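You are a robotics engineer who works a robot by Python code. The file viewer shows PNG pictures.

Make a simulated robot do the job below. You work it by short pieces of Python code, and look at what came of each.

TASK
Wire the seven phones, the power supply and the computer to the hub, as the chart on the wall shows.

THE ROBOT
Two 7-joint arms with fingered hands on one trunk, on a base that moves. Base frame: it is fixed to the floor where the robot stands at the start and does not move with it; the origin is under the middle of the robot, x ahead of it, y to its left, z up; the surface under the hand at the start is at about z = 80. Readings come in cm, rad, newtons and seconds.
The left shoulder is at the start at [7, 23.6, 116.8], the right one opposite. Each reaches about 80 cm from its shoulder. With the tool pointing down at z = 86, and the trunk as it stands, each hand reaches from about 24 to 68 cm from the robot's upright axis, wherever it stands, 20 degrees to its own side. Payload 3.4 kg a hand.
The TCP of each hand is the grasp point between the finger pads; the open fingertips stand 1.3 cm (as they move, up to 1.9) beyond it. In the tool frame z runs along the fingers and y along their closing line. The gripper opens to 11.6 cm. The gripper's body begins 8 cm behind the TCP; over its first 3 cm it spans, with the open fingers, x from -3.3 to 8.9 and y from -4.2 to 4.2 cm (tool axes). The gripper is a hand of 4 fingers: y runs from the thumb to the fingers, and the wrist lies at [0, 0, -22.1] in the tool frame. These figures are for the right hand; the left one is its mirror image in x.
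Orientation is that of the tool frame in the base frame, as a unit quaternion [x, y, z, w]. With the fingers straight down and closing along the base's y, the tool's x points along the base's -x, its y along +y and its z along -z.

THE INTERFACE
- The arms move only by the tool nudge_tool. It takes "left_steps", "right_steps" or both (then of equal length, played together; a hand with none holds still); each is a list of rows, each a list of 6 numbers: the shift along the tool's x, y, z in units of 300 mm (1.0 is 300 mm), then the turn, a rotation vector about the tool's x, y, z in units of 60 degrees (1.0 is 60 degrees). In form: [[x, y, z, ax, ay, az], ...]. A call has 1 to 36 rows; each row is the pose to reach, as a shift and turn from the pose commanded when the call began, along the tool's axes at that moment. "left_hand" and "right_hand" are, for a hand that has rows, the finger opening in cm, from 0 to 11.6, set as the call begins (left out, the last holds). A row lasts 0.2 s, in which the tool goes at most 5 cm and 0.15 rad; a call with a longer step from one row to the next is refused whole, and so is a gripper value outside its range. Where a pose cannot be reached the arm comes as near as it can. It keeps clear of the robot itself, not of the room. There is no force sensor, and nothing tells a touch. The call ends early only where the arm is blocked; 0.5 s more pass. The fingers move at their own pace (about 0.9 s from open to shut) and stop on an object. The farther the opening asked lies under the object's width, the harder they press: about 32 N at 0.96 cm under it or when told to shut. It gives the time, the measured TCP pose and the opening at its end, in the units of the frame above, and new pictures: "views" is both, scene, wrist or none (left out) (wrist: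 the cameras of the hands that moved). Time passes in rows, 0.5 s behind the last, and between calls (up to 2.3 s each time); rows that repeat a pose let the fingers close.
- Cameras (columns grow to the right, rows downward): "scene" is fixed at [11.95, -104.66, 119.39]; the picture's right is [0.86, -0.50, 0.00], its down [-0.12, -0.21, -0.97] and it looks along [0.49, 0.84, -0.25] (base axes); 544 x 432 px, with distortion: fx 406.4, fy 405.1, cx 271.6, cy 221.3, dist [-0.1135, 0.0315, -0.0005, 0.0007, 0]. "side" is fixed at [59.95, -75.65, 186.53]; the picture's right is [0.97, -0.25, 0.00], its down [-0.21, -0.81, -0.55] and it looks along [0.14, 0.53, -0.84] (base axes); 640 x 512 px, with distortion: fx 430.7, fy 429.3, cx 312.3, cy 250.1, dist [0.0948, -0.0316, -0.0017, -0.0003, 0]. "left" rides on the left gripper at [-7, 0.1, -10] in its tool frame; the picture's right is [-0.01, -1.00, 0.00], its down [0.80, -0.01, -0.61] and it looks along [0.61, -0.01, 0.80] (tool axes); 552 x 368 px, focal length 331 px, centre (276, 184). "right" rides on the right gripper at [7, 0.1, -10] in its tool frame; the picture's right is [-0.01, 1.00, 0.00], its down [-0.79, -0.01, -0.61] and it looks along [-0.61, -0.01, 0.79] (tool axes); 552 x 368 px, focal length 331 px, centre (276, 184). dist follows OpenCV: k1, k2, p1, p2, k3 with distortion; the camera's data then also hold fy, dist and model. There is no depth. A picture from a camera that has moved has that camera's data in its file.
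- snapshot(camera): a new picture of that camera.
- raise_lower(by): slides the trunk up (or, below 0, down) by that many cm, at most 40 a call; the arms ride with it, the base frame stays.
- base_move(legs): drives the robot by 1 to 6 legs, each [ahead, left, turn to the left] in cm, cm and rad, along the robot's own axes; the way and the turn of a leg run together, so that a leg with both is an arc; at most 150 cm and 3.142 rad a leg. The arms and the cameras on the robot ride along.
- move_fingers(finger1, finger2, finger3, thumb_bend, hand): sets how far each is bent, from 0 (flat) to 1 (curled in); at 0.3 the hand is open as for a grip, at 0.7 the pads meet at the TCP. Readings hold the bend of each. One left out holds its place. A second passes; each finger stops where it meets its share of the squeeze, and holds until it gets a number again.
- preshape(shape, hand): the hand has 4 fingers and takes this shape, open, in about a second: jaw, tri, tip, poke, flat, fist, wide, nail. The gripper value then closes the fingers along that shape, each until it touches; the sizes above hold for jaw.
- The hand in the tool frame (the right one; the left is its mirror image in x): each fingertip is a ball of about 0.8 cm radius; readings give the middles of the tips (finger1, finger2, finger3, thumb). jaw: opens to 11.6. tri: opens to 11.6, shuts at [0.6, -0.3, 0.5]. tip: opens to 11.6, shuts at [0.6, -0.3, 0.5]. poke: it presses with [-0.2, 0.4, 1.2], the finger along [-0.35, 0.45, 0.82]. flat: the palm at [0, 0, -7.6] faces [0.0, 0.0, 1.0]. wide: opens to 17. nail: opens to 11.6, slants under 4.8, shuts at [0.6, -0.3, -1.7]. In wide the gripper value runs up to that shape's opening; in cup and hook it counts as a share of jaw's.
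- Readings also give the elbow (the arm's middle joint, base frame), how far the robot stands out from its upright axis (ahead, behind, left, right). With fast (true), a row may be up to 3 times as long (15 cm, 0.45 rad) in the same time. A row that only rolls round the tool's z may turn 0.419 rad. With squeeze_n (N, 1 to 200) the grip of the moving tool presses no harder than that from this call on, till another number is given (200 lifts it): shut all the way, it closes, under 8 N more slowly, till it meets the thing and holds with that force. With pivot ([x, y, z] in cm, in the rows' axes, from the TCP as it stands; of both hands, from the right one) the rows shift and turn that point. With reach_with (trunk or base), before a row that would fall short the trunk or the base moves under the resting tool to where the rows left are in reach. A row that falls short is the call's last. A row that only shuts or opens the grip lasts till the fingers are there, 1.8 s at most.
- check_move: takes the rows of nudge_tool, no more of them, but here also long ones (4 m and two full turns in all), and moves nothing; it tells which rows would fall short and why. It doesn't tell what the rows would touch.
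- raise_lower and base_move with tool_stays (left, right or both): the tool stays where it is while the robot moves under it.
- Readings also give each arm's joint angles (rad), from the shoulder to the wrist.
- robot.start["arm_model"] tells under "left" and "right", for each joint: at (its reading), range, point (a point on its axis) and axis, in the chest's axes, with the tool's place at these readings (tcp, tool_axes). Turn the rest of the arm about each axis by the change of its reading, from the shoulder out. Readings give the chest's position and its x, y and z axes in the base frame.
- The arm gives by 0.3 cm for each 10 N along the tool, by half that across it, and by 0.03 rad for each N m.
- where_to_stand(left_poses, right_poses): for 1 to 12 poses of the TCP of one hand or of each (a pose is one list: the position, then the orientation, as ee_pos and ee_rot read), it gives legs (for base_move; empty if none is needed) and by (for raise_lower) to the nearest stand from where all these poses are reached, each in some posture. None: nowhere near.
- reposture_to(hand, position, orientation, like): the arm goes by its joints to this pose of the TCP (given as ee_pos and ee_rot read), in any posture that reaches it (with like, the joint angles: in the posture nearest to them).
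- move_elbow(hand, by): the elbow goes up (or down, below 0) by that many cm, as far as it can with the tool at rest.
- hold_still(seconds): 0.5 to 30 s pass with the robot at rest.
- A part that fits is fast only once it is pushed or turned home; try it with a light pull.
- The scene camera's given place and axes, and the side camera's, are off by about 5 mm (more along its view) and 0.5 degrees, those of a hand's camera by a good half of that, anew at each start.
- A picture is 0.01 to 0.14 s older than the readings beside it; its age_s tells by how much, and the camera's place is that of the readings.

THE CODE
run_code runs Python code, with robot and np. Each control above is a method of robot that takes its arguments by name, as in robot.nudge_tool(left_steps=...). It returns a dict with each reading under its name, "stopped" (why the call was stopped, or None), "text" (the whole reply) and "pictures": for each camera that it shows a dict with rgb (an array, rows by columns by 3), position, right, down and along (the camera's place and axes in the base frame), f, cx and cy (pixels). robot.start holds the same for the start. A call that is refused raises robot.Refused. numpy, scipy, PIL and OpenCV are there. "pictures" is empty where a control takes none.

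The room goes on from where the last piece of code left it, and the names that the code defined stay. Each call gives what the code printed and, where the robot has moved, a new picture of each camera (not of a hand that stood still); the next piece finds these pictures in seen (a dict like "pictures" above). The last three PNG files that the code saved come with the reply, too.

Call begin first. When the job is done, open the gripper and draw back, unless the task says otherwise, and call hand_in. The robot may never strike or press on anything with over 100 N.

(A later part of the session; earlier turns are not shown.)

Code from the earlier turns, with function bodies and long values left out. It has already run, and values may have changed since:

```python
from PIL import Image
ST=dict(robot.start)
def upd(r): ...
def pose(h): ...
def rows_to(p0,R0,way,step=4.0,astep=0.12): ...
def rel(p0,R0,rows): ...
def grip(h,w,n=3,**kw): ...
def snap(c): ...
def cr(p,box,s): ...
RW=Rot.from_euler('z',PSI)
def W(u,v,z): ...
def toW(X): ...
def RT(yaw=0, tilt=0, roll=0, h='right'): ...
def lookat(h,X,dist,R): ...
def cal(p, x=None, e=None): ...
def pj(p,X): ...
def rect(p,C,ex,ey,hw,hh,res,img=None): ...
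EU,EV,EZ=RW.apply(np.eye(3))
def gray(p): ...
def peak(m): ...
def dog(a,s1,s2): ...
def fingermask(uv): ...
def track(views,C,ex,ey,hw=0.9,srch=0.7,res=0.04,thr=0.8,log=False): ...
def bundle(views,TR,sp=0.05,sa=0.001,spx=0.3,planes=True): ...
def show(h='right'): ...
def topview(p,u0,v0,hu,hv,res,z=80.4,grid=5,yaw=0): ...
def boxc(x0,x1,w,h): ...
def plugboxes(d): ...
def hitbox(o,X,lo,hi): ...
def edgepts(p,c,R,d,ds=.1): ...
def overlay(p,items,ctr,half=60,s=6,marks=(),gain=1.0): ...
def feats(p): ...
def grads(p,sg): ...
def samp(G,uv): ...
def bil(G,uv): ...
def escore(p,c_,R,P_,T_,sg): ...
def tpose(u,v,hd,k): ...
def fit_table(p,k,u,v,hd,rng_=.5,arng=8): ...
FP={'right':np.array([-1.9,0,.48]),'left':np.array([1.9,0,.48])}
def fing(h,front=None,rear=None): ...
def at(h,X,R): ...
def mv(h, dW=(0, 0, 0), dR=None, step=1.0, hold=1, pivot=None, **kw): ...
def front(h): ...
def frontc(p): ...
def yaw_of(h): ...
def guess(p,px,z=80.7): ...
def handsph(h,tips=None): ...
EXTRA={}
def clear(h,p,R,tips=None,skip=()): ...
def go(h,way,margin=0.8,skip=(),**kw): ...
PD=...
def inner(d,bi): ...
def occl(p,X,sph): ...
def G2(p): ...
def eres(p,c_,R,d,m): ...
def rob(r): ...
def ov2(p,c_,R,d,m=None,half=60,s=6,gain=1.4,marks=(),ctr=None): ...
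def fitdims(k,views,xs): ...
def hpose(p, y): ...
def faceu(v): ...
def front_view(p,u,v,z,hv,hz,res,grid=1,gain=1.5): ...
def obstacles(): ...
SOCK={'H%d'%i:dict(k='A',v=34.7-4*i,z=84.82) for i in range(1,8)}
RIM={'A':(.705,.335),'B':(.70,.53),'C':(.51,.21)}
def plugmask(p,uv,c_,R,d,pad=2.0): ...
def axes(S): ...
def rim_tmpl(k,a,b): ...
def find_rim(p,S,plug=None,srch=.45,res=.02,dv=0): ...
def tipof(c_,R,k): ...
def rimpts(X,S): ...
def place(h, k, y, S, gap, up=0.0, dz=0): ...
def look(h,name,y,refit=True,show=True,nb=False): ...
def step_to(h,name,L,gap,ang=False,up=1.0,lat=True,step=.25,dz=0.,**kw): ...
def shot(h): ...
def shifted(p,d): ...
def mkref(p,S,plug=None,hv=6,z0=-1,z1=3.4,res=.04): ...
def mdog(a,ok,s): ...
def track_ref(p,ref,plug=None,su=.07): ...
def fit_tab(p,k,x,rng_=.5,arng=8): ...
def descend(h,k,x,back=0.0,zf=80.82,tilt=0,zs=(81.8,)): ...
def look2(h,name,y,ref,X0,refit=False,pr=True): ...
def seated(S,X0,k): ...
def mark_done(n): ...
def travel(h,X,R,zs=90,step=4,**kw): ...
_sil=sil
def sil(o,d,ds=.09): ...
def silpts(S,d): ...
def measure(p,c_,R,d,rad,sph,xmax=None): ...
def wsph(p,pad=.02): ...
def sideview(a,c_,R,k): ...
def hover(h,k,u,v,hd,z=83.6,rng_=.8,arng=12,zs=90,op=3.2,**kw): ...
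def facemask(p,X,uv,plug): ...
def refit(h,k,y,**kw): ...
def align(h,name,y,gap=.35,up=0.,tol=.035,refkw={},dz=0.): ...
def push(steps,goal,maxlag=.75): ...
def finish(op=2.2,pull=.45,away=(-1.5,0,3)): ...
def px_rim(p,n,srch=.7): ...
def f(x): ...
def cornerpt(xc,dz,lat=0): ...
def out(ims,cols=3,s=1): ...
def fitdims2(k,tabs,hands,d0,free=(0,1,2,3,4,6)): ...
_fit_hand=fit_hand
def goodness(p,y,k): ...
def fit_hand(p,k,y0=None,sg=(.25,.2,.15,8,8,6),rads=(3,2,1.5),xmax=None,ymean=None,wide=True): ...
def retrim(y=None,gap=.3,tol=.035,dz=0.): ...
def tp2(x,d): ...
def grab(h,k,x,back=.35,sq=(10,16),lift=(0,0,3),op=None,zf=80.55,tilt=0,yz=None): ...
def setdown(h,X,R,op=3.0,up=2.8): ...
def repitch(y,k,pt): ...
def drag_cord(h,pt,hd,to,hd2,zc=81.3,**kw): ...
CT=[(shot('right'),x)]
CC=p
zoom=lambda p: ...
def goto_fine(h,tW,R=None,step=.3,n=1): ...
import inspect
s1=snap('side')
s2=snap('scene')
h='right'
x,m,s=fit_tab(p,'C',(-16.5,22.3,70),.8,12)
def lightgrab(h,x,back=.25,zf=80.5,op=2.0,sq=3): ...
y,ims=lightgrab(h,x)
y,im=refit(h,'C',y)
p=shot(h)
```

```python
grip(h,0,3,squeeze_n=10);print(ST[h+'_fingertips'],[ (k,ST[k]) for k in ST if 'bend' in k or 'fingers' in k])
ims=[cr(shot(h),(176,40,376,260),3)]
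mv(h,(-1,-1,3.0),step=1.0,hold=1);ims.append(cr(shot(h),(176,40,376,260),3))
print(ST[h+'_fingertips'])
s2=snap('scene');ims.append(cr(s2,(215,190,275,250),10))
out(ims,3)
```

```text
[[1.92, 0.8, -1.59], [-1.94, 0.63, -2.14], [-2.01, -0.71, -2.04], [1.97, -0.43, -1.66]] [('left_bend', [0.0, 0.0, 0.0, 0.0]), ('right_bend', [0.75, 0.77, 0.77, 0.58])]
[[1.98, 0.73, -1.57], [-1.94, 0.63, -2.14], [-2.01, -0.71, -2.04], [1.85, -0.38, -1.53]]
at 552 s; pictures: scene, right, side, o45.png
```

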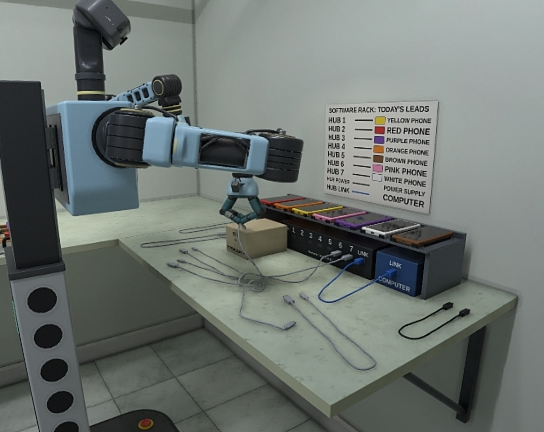

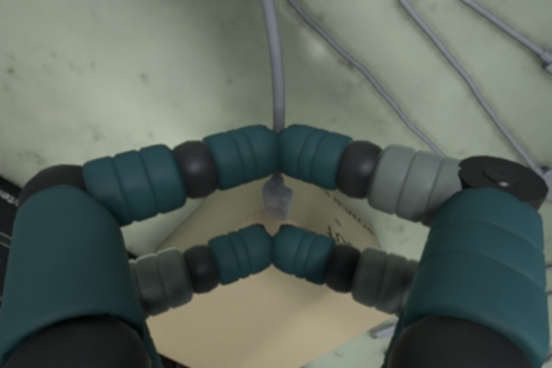

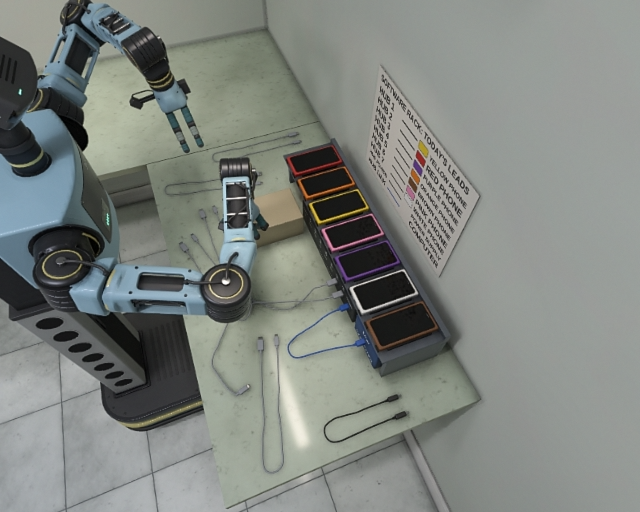

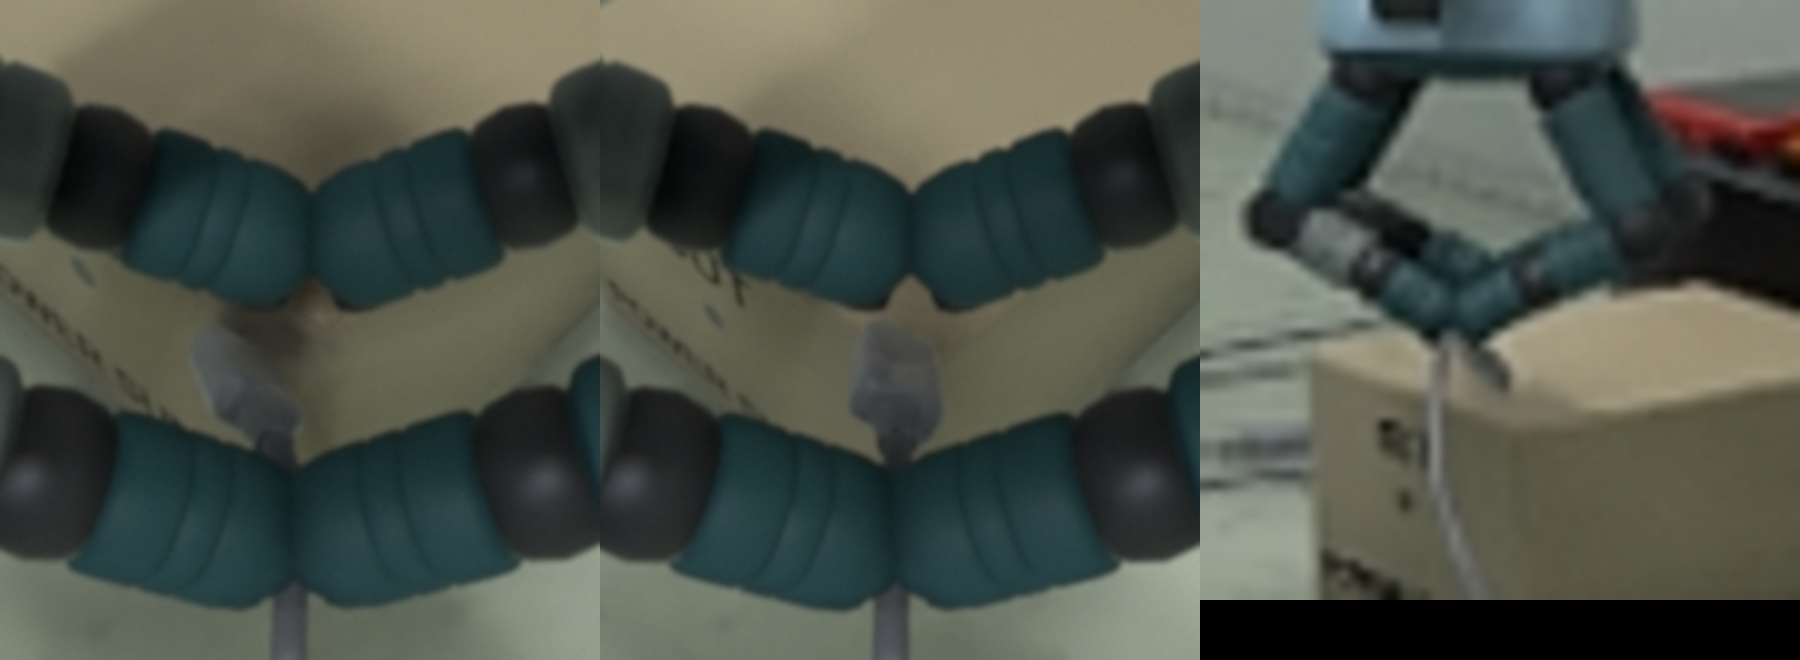

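```python
sk=('psu','table')
go(h,[at(h,cornerpt(4.2,4.2),RT(45,0))],step=1.5,hold=0,quiet=True,skip=sk)
ims=[cr(shot(h),(176,40,376,260),3)]
go(h,[at(h,cornerpt(3.2,2.4),RT(45,0)),at(h,cornerpt(1.8,1.3),RT(45,0))],step=.8,hold=1,quiet=True,skip=sk)
ims.append(cr(shot(h),(176,40,376,260),3));print(ST[h+'_fingertips'])
r=fing(h,front=.6);print(ST[h+'_fingertips'],ST[h+'_bend'],ST[h+'_shape'])
p=shot(h);ims.append(cr(p,(176,40,376,260),3))
out(ims,3)
```

```text
[[1.98, 0.73, -1.57], [-1.94, 0.63, -2.14], [-2.01, -0.71, -2.04], [1.85, -0.38, -1.53]]
[[1.98, 0.73, -1.57], [-1.87, 0.61, -1.49], [-1.91, -0.78, -1.55], [1.85, -0.38, -1.53]] [0.75, 0.76, 0.75, 0.58] fingers
at 558 s; pictures: scene, right, side, o46.png
```

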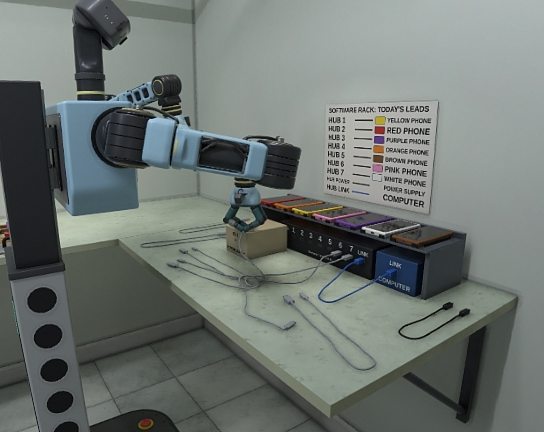

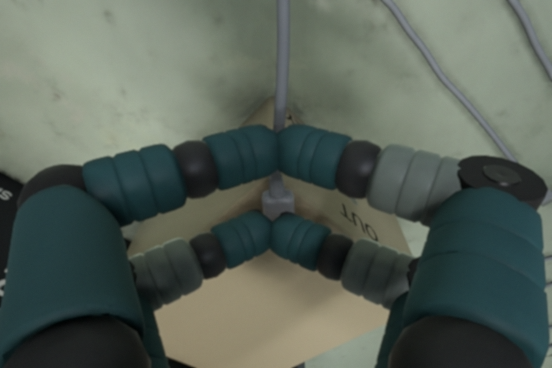

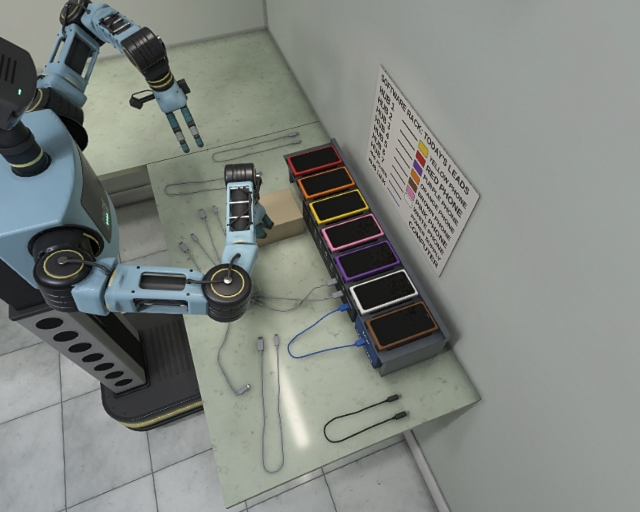

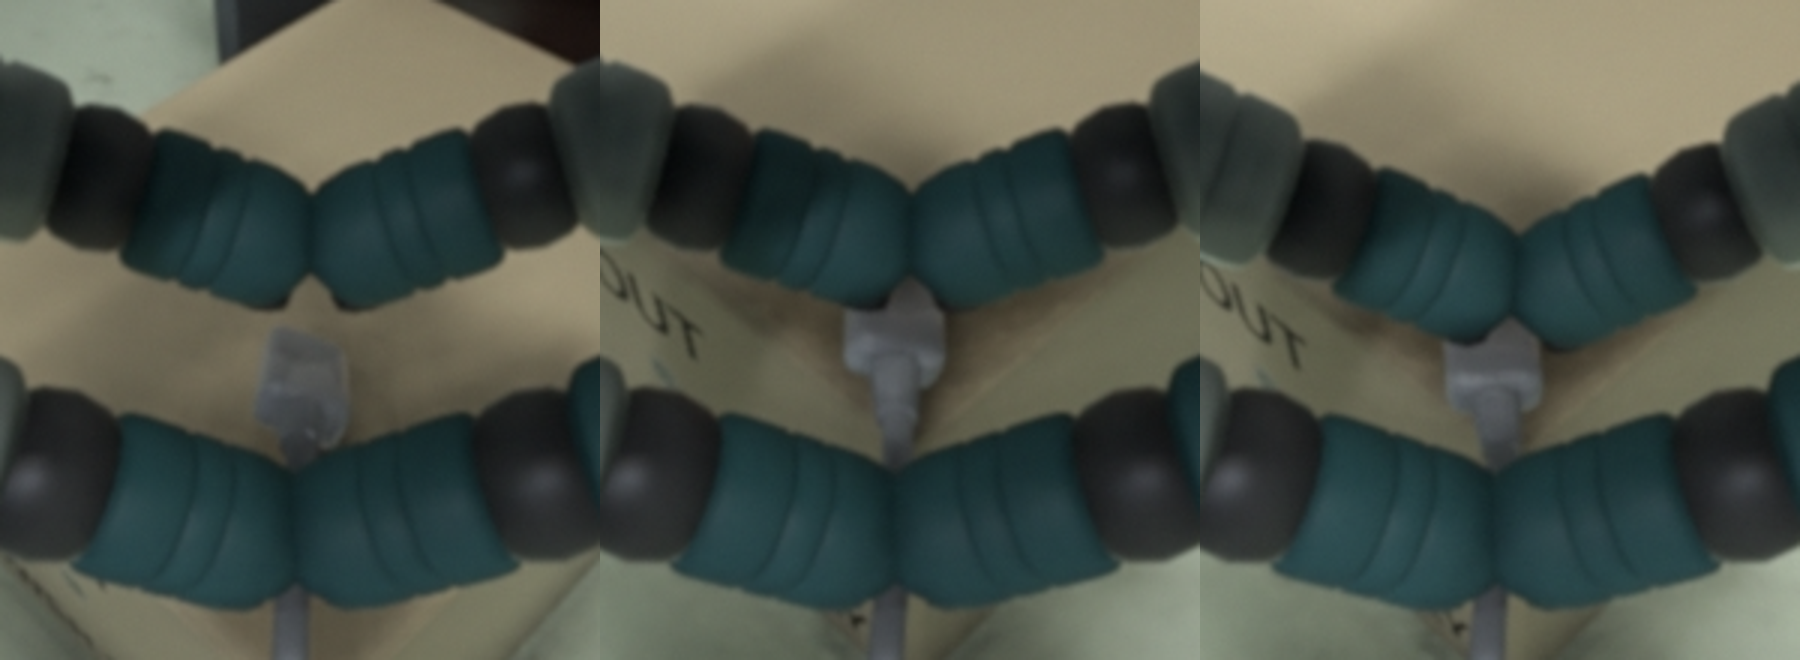

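```python
mv(h,(0,0,2.2),step=1.0,hold=0);print(ST[h+'_fingertips'],ST[h+'_bend'])
r=fing(h,front=.6);print(ST[h+'_fingertips'],ST[h+'_bend'],ST[h+'_shape'])
p=shot(h);ims=[cr(p,(176,40,376,260),3)]
s2=snap('scene');ims.append(cr(s2,(215,190,275,250),10))
print(r['text'])
out(ims,3)
```

```text
[[1.98, 0.73, -1.57], [-1.93, 0.72, -0.81], [-1.88, -0.96, -0.67], [1.85, -0.38, -1.53]] [0.75, 0.73, 0.72, 0.58]
[[1.98, 0.73, -1.57], [-1.91, 1.43, -0.1], [-1.85, -1.59, 0.17], [1.85, -0.38, -1.53]] [0.75, 0.67, 0.65, 0.58] fingers
t: 560.4
left_ee_pos: [51.02, 19.32, 107.99]
left_ee_rot: [0.995, 0.05, 0.089, -0.004]
left_gripper_width: 16.98
left_shape: wide
left_bend: [0.0, 0.0, 0.0, 0.0]
left_fingertips: [[-1.9, 9.52, -1.43], [1.89, 9.49, -1.29], [1.97, -9.34, -1.31], [-1.81, -9.38, -1.27]]
left_joint angles: [2.059, 1.133, -1.541, 2.34, 1.881, -1.698, -0.344]
left_elbow: [32.35, 44.69, 123.25]
right_ee_pos: [61.28, -4.05, 90.52]
right_ee_rot: [-0.429, 0.903, 0.0, 0.001]
right_gripper_width: 0.0
right_shape: fingers
right_bend: [0.75, 0.67, 0.65, 0.58]
right_fingertips: [[1.98, 0.73, -1.57], [-1.91, 1.43, -0.1], [-1.85, -1.59, 0.17], [1.85, -0.38, -1.53]]
right_joint angles: [1.375, 0.459, -1.468, 1.782, 1.401, -1.621, -1.044]
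right_elbow: [53.35, -33.7, 111.87]
trunk travel left (down, up): [-66.9, 27.1]
robot x, y, heading: [18.28, -4.57, 0.102]
stands out: [49.4, 26.3, 53.3, 39.0]
chest position: [18.2, -4.03, 116.43]
chest axes: [[0.9946, 0.1042, -0.0025], [-0.1042, 0.9946, -0.0007], [0.0024, 0.0009, 1.0]]
at 560 s; pictures: scene, right, side, o47.png
```

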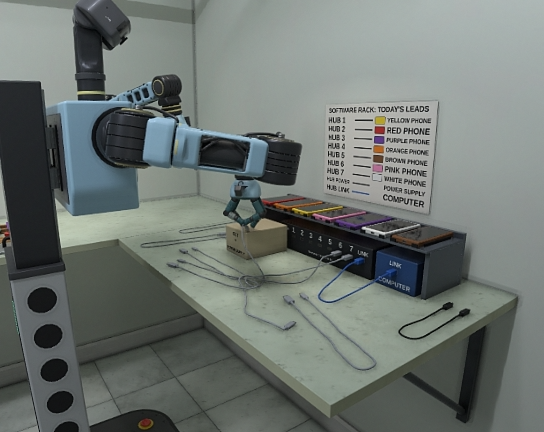

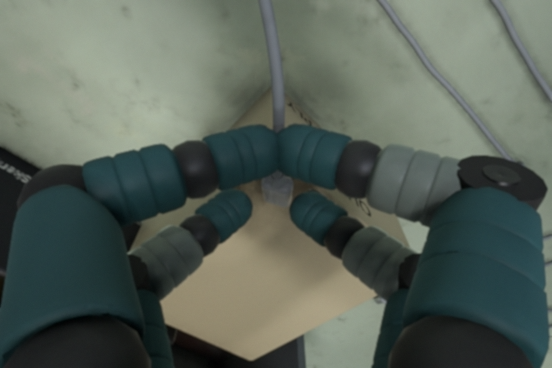

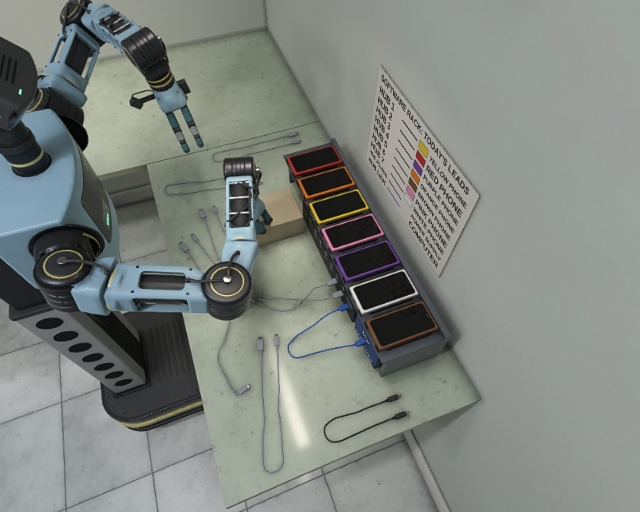

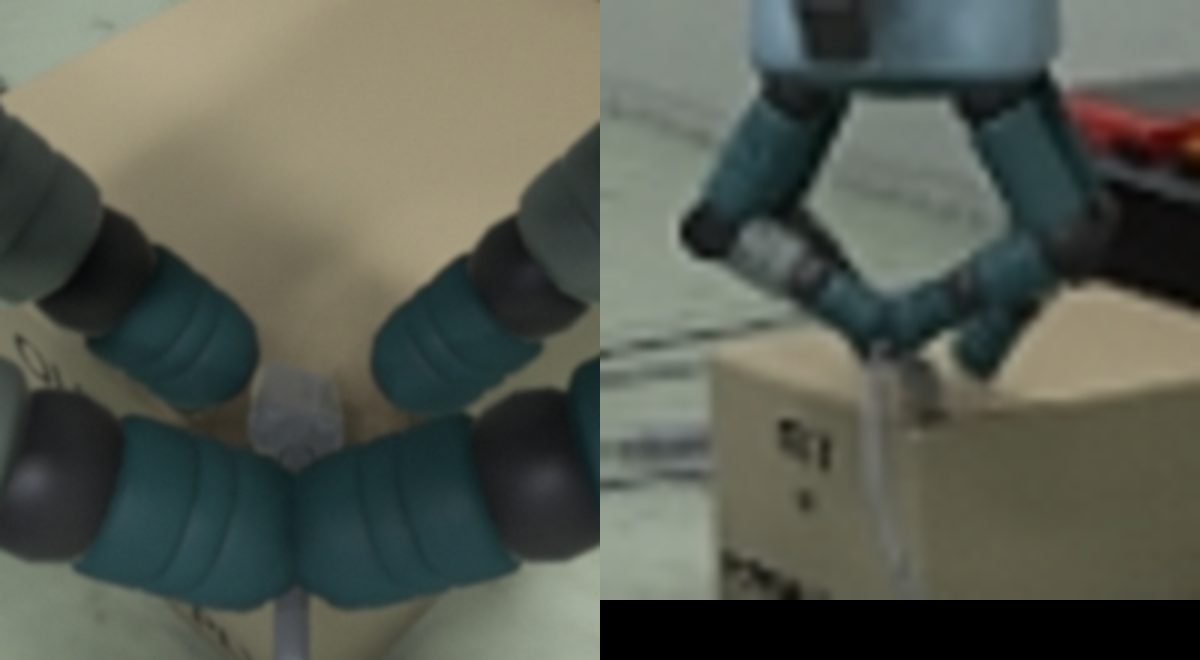

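```python
r=fing(h,front=.6);print(ST[h+'_fingertips'],ST[h+'_bend'])
FP0={k:np.array(v) for k,v in FP.items()};print(FP0)
def setFP(h,z=None):
    t=np.array(ST[h+'_fingertips']);FP[h]=np.array([FP0[h][0],0,(t[1,2]+t[2,2])/2 if z is None else z]);return FP[h]
setFP(h,.5)
print(front(h))
go(h,[at(h,cornerpt(3.6,2.8),RT(45,10))],step=1.0,hold=0,quiet=True,skip=sk)
ims=[cr(shot(h),(176,40,376,260),3)]
go(h,[at(h,cornerpt(2.8,1.5),RT(45,15)),at(h,cornerpt(1.2,1.1),RT(45,20))],step=.6,hold=1,quiet=True,skip=sk)
p=shot(h);ims.append(cr(p,(176,40,376,260),3))
s2=snap('scene');ims.append(cr(s2,(215,190,275,250),10));print(front(h),ST[h+'_fingertips'])
out(ims,3)
```

```text
[[1.98, 0.73, -1.57], [-1.9, 2.11, 0.28], [-1.94, -2.21, 0.37], [1.85, -0.38, -1.53]] [0.75, 0.62, 0.6, 0.58]
{'right': array([-1.9 ,  0.  , -1.65]), 'left': array([ 1.9 ,  0.  , -1.65])}
[-16.687  32.491  90.023]
[-17.042  32.407  89.522] [[1.98, 0.73, -1.57], [-1.88, 2.31, 0.52], [-1.94, -2.21, 0.37], [1.85, -0.38, -1.53]]
at 565 s; pictures: scene, right, side, o48.png
```

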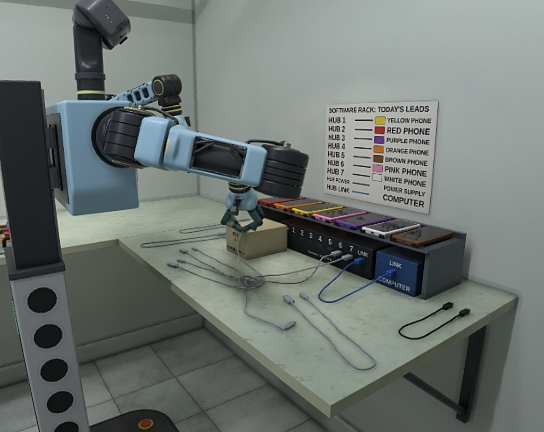

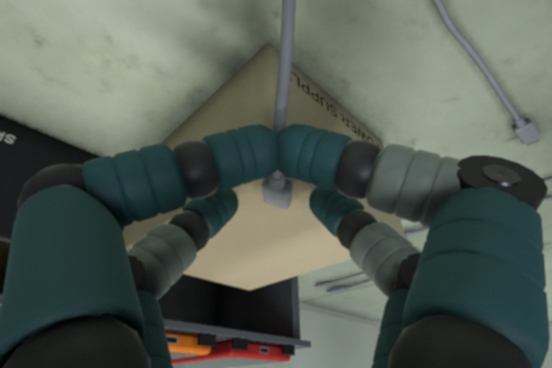

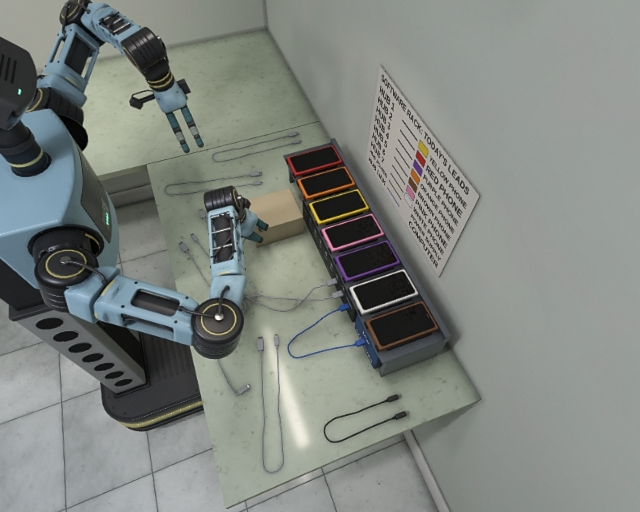

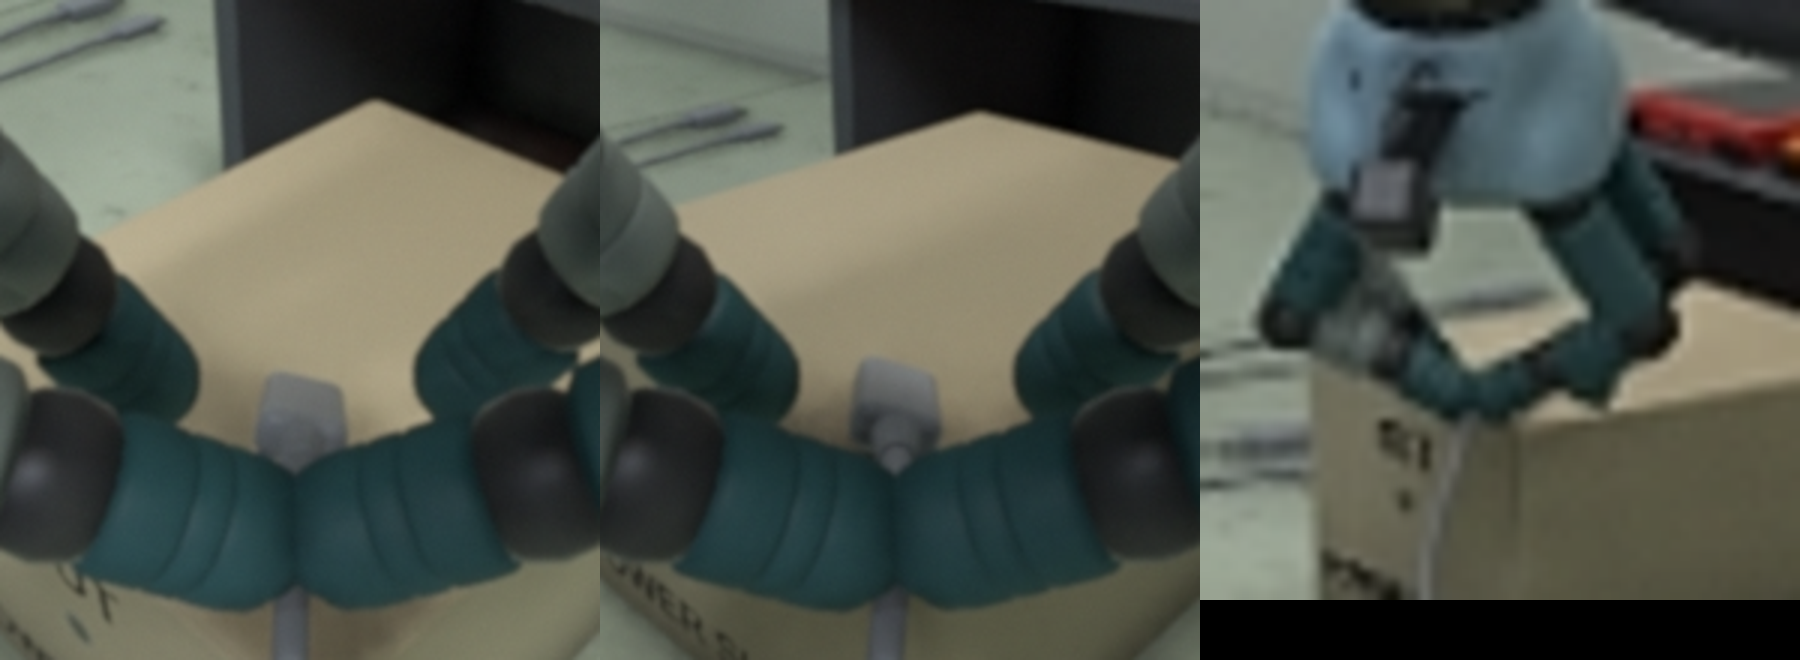

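```python
go(h,[at(h,cornerpt(.9,.7),RT(45,20)),at(h,cornerpt(.5,.35),RT(45,20))],step=.4,hold=1,quiet=True,skip=sk)
p=shot(h);ims=[cr(p,(216,110,336,230),5)]
y,im=refit(h,'C',[0,0,0,0,20,0],sg=(.4,.3,.3,10,10,8));ims.append(im)
c_,R=hpose(p,y);print(toW(c_),(RW.inv()*R).as_euler('xyz',degrees=True),frontc(p),front(h))
out(ims,3)
```

```text
fit [-0.1   0.02 -0.06  3.66 21.6   7.74] rms 0.46 37
[-17.385  31.515  88.796] [ 1.156  1.793 51.939] [-17.319  31.558  88.889] [-17.421  31.668  88.918]
at 566 s; pictures: scene, right, side, o49.png
```

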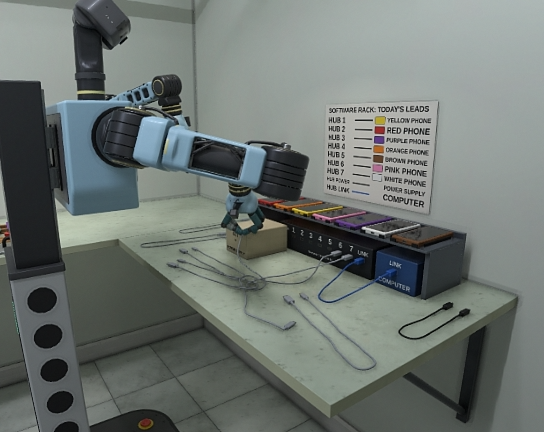

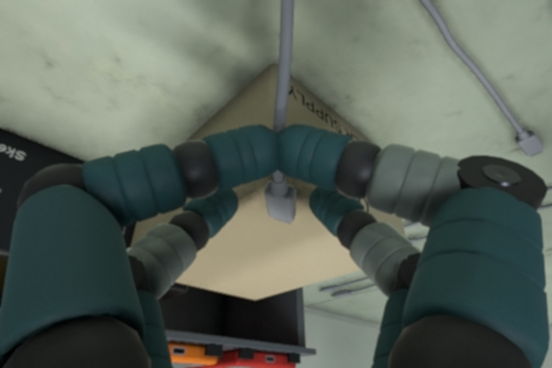

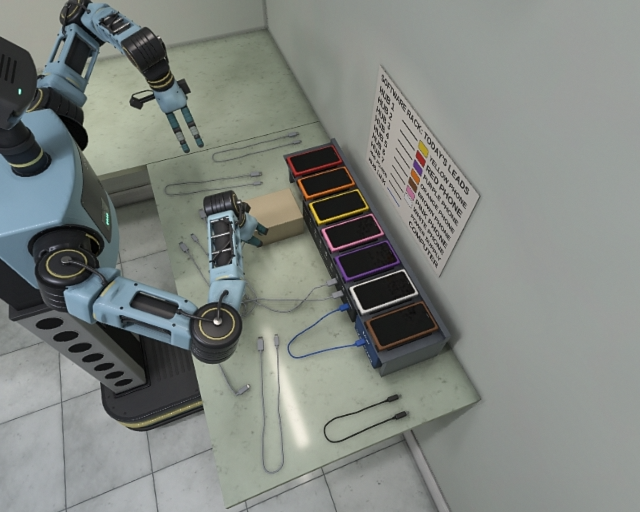

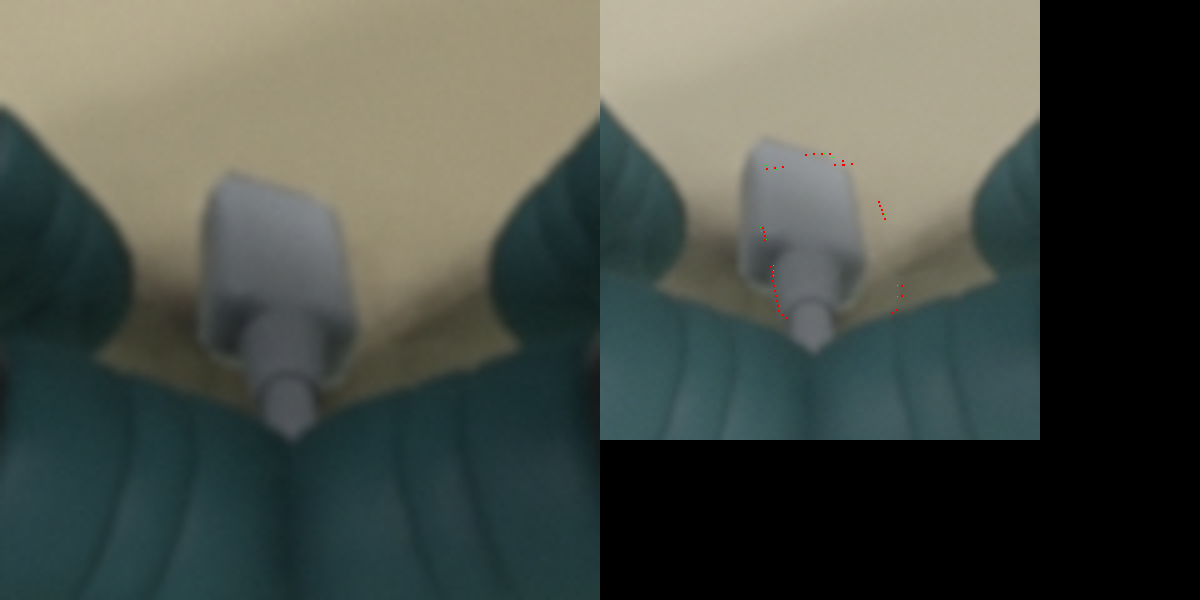

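```python
import time
def fit_wide(p,k,y0,sg,n=60,seed=0,sp=None):
    rs=np.random.RandomState(seed);y0=np.array(y0,float);sg=np.array(sg,float);c=[]
    for i in range(n):
        y1=y0+rs.randn(6)*(sg if sp is None else np.array(sp))*.8
        try:
            r=_fit_hand(p,k,y1,sg,(4,2.5),None,y0);c.append((goodness(p,r[0],k),r[0]))
        except Exception as e: pass
    c.sort(key=lambda t:-t[0])
    return _fit_hand(p,k,c[0][1],sg,(2,1.5),None,y0),c
t0=time.time()
(y,m,sd,rms),c=fit_wide(p,'C',[0,.3,.3,10,28,5],(.3,.2,.3,15,10,8));print(time.time()-t0)
for g,yy in c[:6]: print(round(g,2),yy.round(2))
c_,R=hpose(p,y);print(y,sd,rms,toW(c_),(RW.inv()*R).as_euler('xyz',degrees=True),toW(tipof(c_,R,'C')))
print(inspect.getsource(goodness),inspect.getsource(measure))
out([ov2(p,c_,R,PD['C'],m,40,7)])
```

```text
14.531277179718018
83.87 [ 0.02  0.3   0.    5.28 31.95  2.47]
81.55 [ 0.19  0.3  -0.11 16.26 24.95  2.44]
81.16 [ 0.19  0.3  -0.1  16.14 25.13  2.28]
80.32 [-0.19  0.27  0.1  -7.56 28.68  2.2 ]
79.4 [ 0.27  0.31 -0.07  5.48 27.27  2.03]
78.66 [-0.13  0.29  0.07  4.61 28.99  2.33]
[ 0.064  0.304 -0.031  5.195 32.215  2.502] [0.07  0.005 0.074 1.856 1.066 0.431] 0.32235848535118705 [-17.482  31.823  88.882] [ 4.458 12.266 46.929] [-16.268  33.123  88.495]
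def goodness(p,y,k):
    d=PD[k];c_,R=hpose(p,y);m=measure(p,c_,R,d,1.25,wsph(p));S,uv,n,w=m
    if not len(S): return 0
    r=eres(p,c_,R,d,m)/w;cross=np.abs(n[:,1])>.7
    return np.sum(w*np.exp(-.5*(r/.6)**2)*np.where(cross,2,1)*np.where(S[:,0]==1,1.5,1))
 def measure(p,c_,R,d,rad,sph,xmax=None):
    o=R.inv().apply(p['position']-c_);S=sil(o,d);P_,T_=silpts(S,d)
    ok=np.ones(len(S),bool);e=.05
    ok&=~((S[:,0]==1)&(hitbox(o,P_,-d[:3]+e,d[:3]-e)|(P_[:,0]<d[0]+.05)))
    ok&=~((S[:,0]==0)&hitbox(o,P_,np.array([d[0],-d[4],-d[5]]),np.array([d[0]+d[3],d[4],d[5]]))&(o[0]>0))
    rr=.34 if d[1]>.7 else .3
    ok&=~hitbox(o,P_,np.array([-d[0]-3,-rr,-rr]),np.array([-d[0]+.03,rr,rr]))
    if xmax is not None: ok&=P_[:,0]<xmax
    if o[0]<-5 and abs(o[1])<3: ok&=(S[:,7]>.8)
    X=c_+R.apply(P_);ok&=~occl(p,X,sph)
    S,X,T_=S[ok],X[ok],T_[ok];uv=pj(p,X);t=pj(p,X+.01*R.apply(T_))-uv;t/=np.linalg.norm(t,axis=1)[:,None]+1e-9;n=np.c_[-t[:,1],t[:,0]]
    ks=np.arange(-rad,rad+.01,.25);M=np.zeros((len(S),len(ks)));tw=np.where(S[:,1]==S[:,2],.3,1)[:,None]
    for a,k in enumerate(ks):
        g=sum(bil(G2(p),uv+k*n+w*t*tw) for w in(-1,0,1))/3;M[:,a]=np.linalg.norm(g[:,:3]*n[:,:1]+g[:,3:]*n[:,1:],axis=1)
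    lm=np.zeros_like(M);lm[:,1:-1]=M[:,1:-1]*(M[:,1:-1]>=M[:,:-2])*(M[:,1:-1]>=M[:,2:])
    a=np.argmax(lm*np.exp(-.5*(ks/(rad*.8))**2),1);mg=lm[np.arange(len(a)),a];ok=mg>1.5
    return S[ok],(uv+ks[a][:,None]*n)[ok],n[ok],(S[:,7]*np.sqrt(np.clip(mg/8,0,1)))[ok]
at 566 s; pictures: o50.png
```

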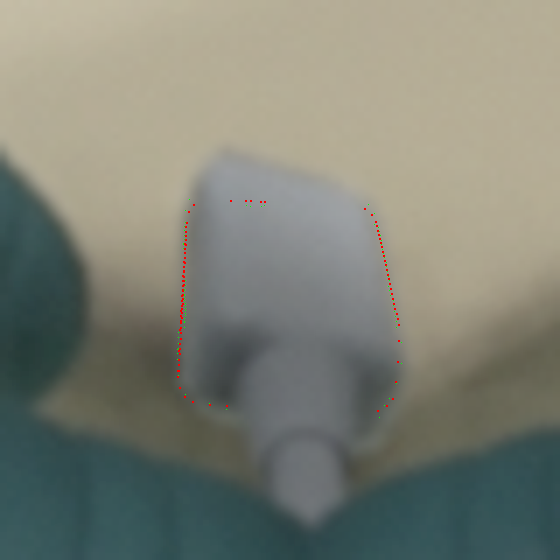

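```python
mv(h,(-.15,-.15,.05),step=.3,hold=0)
r=fing(h,front=.8);print(ST[h+'_fingertips'],ST[h+'_bend']);p=shot(h);ims=[cr(p,(216,110,336,230),4)]
r=upd(robot.hold_still(seconds=1.0));print(ST[h+'_fingertips'],ST[h+'_bend']);p=shot(h);ims.append(cr(p,(216,110,336,230),4))
mv(h,(0,0,1.5),step=.6,hold=1);print(ST[h+'_fingertips'],ST[h+'_bend']);p=shot(h);ims.append(cr(p,(216,110,336,230),4))
out(ims,3)
```

```text
[[1.98, 0.73, -1.57], [-1.93, 1.39, 0.21], [-1.99, -1.16, 0.13], [1.85, -0.38, -1.53]] [0.75, 0.67, 0.68, 0.58]
[[1.98, 0.73, -1.57], [-1.91, 1.3, 0.31], [-1.99, -1.16, 0.13], [1.85, -0.38, -1.53]] [0.75, 0.68, 0.68, 0.58]
[[1.98, 0.73, -1.57], [-1.91, 1.3, 0.31], [-1.99, -1.16, 0.13], [1.85, -0.38, -1.53]] [0.75, 0.68, 0.68, 0.58]
at 570 s; pictures: scene, right, side, o51.png
```

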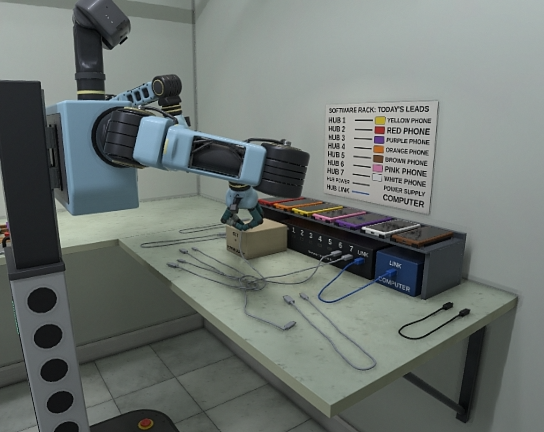

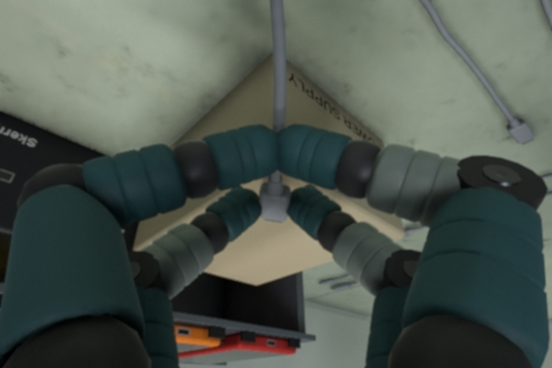

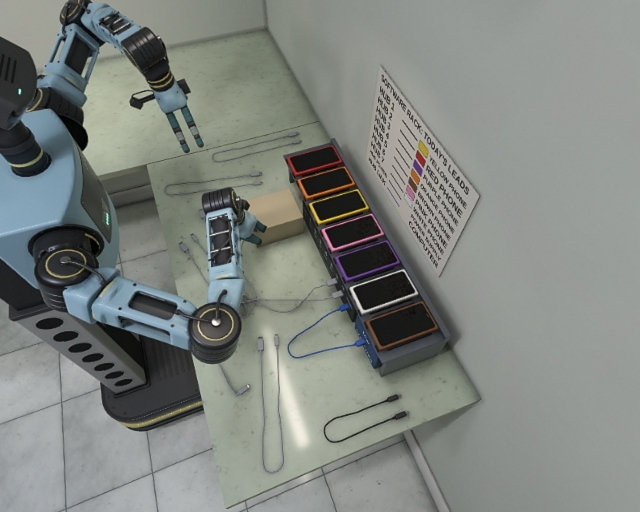

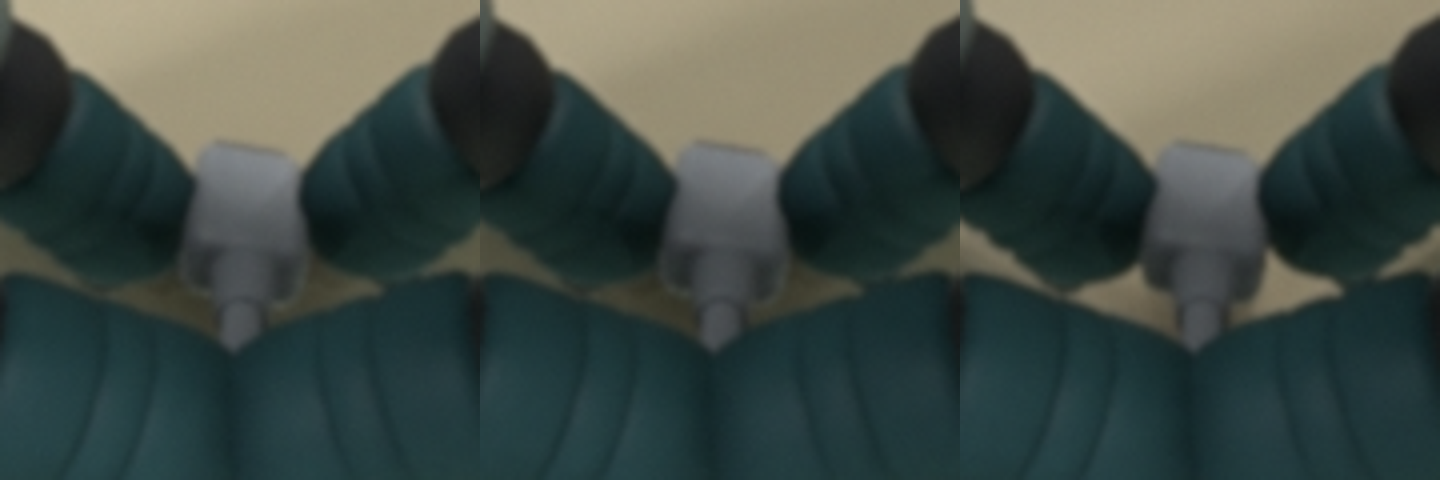

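```python
print(type(CT),len(CT),type(CC),len(CC));print([type(e) for e in CT],[type(e) for e in CC])
for e in CT: print(type(e), e[1] if isinstance(e,tuple) else '')
for e in CC: print(type(e), e[1:] if isinstance(e,tuple) else '')
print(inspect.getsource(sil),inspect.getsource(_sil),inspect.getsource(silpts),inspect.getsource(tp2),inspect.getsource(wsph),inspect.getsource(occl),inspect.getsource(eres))
setFP(h);print(FP[h])
p=shot(h)
(y,m,sd,rms),c=fit_wide(p,'C',[0.1,.05,0,7,28,0],(.25,.1,.15,6,6,4),n=30)
for g,yy in c[:6]: print(round(g,2),yy.round(2))
print(y,sd,rms);PH=[(p,y)]
out([ov2(p,*hpose(p,y),PD['C'],m,30,10)])
```

```text
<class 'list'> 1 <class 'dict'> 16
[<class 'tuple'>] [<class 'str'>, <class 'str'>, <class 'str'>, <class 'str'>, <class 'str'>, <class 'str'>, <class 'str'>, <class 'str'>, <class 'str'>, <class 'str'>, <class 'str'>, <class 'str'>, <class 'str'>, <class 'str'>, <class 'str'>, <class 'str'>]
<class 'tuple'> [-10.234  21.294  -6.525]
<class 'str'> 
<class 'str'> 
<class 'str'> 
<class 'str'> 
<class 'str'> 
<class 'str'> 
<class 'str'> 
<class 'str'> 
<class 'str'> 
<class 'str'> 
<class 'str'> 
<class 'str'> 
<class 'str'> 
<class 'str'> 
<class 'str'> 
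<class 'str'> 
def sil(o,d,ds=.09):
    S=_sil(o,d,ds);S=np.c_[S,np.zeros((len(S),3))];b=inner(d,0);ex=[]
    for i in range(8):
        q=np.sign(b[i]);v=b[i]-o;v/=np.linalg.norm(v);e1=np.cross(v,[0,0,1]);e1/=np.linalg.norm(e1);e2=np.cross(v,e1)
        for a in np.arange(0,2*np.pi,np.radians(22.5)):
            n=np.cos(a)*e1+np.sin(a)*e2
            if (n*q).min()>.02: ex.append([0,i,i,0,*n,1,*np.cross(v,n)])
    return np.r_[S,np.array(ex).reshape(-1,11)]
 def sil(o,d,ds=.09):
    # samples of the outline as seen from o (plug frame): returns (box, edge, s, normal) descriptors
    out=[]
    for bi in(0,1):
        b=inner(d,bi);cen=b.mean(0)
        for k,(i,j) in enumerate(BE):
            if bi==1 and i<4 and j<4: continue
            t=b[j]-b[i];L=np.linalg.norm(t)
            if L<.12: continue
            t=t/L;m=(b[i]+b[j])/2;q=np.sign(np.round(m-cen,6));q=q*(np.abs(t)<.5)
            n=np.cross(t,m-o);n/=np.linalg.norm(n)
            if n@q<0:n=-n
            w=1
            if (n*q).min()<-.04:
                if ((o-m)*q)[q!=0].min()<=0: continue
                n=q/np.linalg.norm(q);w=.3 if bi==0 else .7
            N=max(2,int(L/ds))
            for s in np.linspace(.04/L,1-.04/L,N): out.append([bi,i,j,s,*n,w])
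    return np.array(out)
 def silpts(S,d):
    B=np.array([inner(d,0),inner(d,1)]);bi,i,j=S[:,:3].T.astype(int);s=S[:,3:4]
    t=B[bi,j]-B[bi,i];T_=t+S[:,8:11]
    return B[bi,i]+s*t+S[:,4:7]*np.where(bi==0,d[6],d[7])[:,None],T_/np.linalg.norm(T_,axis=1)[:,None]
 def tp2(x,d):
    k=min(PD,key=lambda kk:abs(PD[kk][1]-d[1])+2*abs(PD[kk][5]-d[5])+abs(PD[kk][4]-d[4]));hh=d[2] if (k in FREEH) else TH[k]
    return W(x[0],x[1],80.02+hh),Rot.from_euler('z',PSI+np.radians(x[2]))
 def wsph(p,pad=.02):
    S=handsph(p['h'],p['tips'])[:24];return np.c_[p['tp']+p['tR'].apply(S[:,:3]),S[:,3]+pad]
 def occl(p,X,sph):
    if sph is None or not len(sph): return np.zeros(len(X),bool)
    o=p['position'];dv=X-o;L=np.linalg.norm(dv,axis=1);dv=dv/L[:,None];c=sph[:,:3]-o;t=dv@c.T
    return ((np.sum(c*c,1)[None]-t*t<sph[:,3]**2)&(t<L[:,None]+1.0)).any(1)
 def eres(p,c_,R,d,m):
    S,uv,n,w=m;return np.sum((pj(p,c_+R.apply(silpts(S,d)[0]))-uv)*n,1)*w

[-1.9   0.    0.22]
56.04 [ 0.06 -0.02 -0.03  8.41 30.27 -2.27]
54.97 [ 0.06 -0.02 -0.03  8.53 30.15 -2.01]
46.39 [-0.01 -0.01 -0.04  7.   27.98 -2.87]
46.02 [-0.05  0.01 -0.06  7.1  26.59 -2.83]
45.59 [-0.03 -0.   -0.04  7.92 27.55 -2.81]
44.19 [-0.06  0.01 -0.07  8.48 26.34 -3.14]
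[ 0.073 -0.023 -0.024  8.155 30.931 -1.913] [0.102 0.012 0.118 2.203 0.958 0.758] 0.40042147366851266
at 570 s; pictures: o52.png
```

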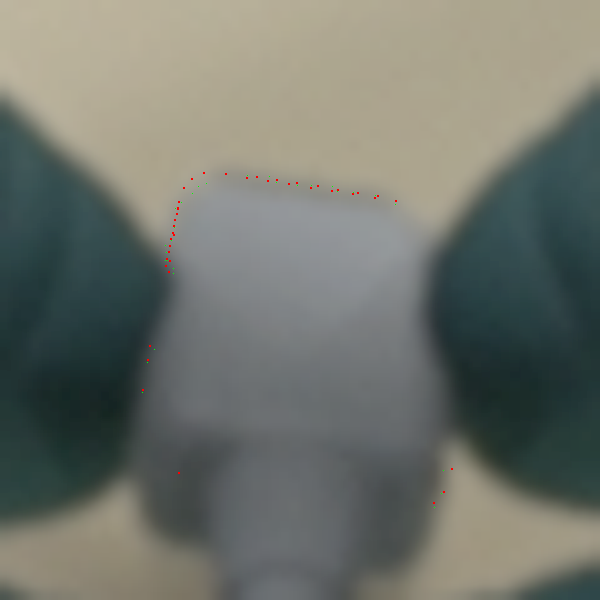

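```python
name='white';S=SOCK[name];k='C'
tgt=place(h,k,y,S,1.5,0)
print(toW(tgt[0]),clear(h,*tgt))
pre=(tgt[0]-4*EU+1*EZ,tgt[1])
print(robot.check_move(right_steps=rel(*pose(h),rows_to(*pose(h),[pre,tgt],12,.5)))['text'][:600])
```

```text
[-5.843 -0.278 91.93 ] (np.float64(2.03), 'shelf')
every row is in reach
right fingertips at the last pose, as now bent (base frame): [[74.2, -33.5, 92.4], [78.3, -32.3, 92.6], [78.6, -34.7, 93.1], [74.3, -34.6, 92.6]]
at 570 s; pictures: scene, side
```

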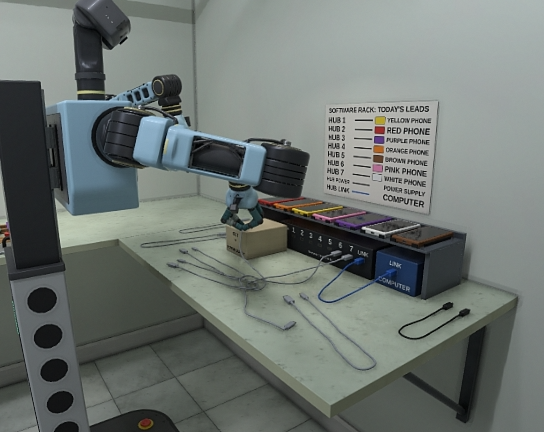

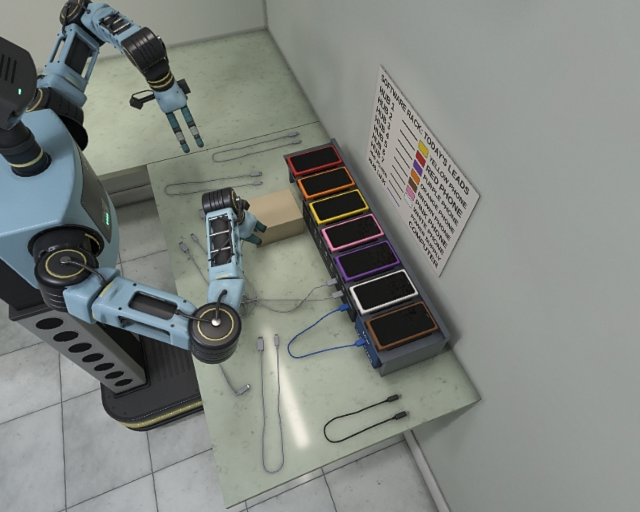

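```python
go(h,[at(h,W(-17,24,93),RT(25,25))],step=3,hold=0,quiet=True,skip=sk)
go(h,[(tgt[0]-9*EU+.5*EZ,tgt[1])],step=3,hold=1,quiet=True)
p=shot(h);setFP(h);print(ST[h+'_fingertips'])
y,m,sd,rms=fit_hand(p,'C',y,sg=(.15,.1,.12,6,6,4));print(y,rms);ims=[ov2(p,*hpose(p,y),PD['C'],m,30,10)];PH.append((p,y))
go(h,place(h,k,y,S,1.5,0),step=2,hold=2,quiet=True)
L=look(h,name,y,refit=False);ims.append(L['im']);ims.append(cr(L['p'],(176,80,376,280),3))
out(ims,3)
```

```text
[[1.98, 0.73, -1.57], [-1.91, 1.3, 0.31], [-1.99, -1.16, 0.13], [1.85, -0.38, -1.53]]
[ 0.098 -0.015 -0.02   5.709 30.242 -1.075] 0.562751634607564
white tip-socket [-1.606  0.334 -0.068] ang [-0.  -0.1  0.2] rim [0.95 0.81] [0.098 0.026] y [ 0.1  -0.01 -0.02  5.71 30.24 -1.07]
at 575 s; pictures: scene, right, side, o53.png
```

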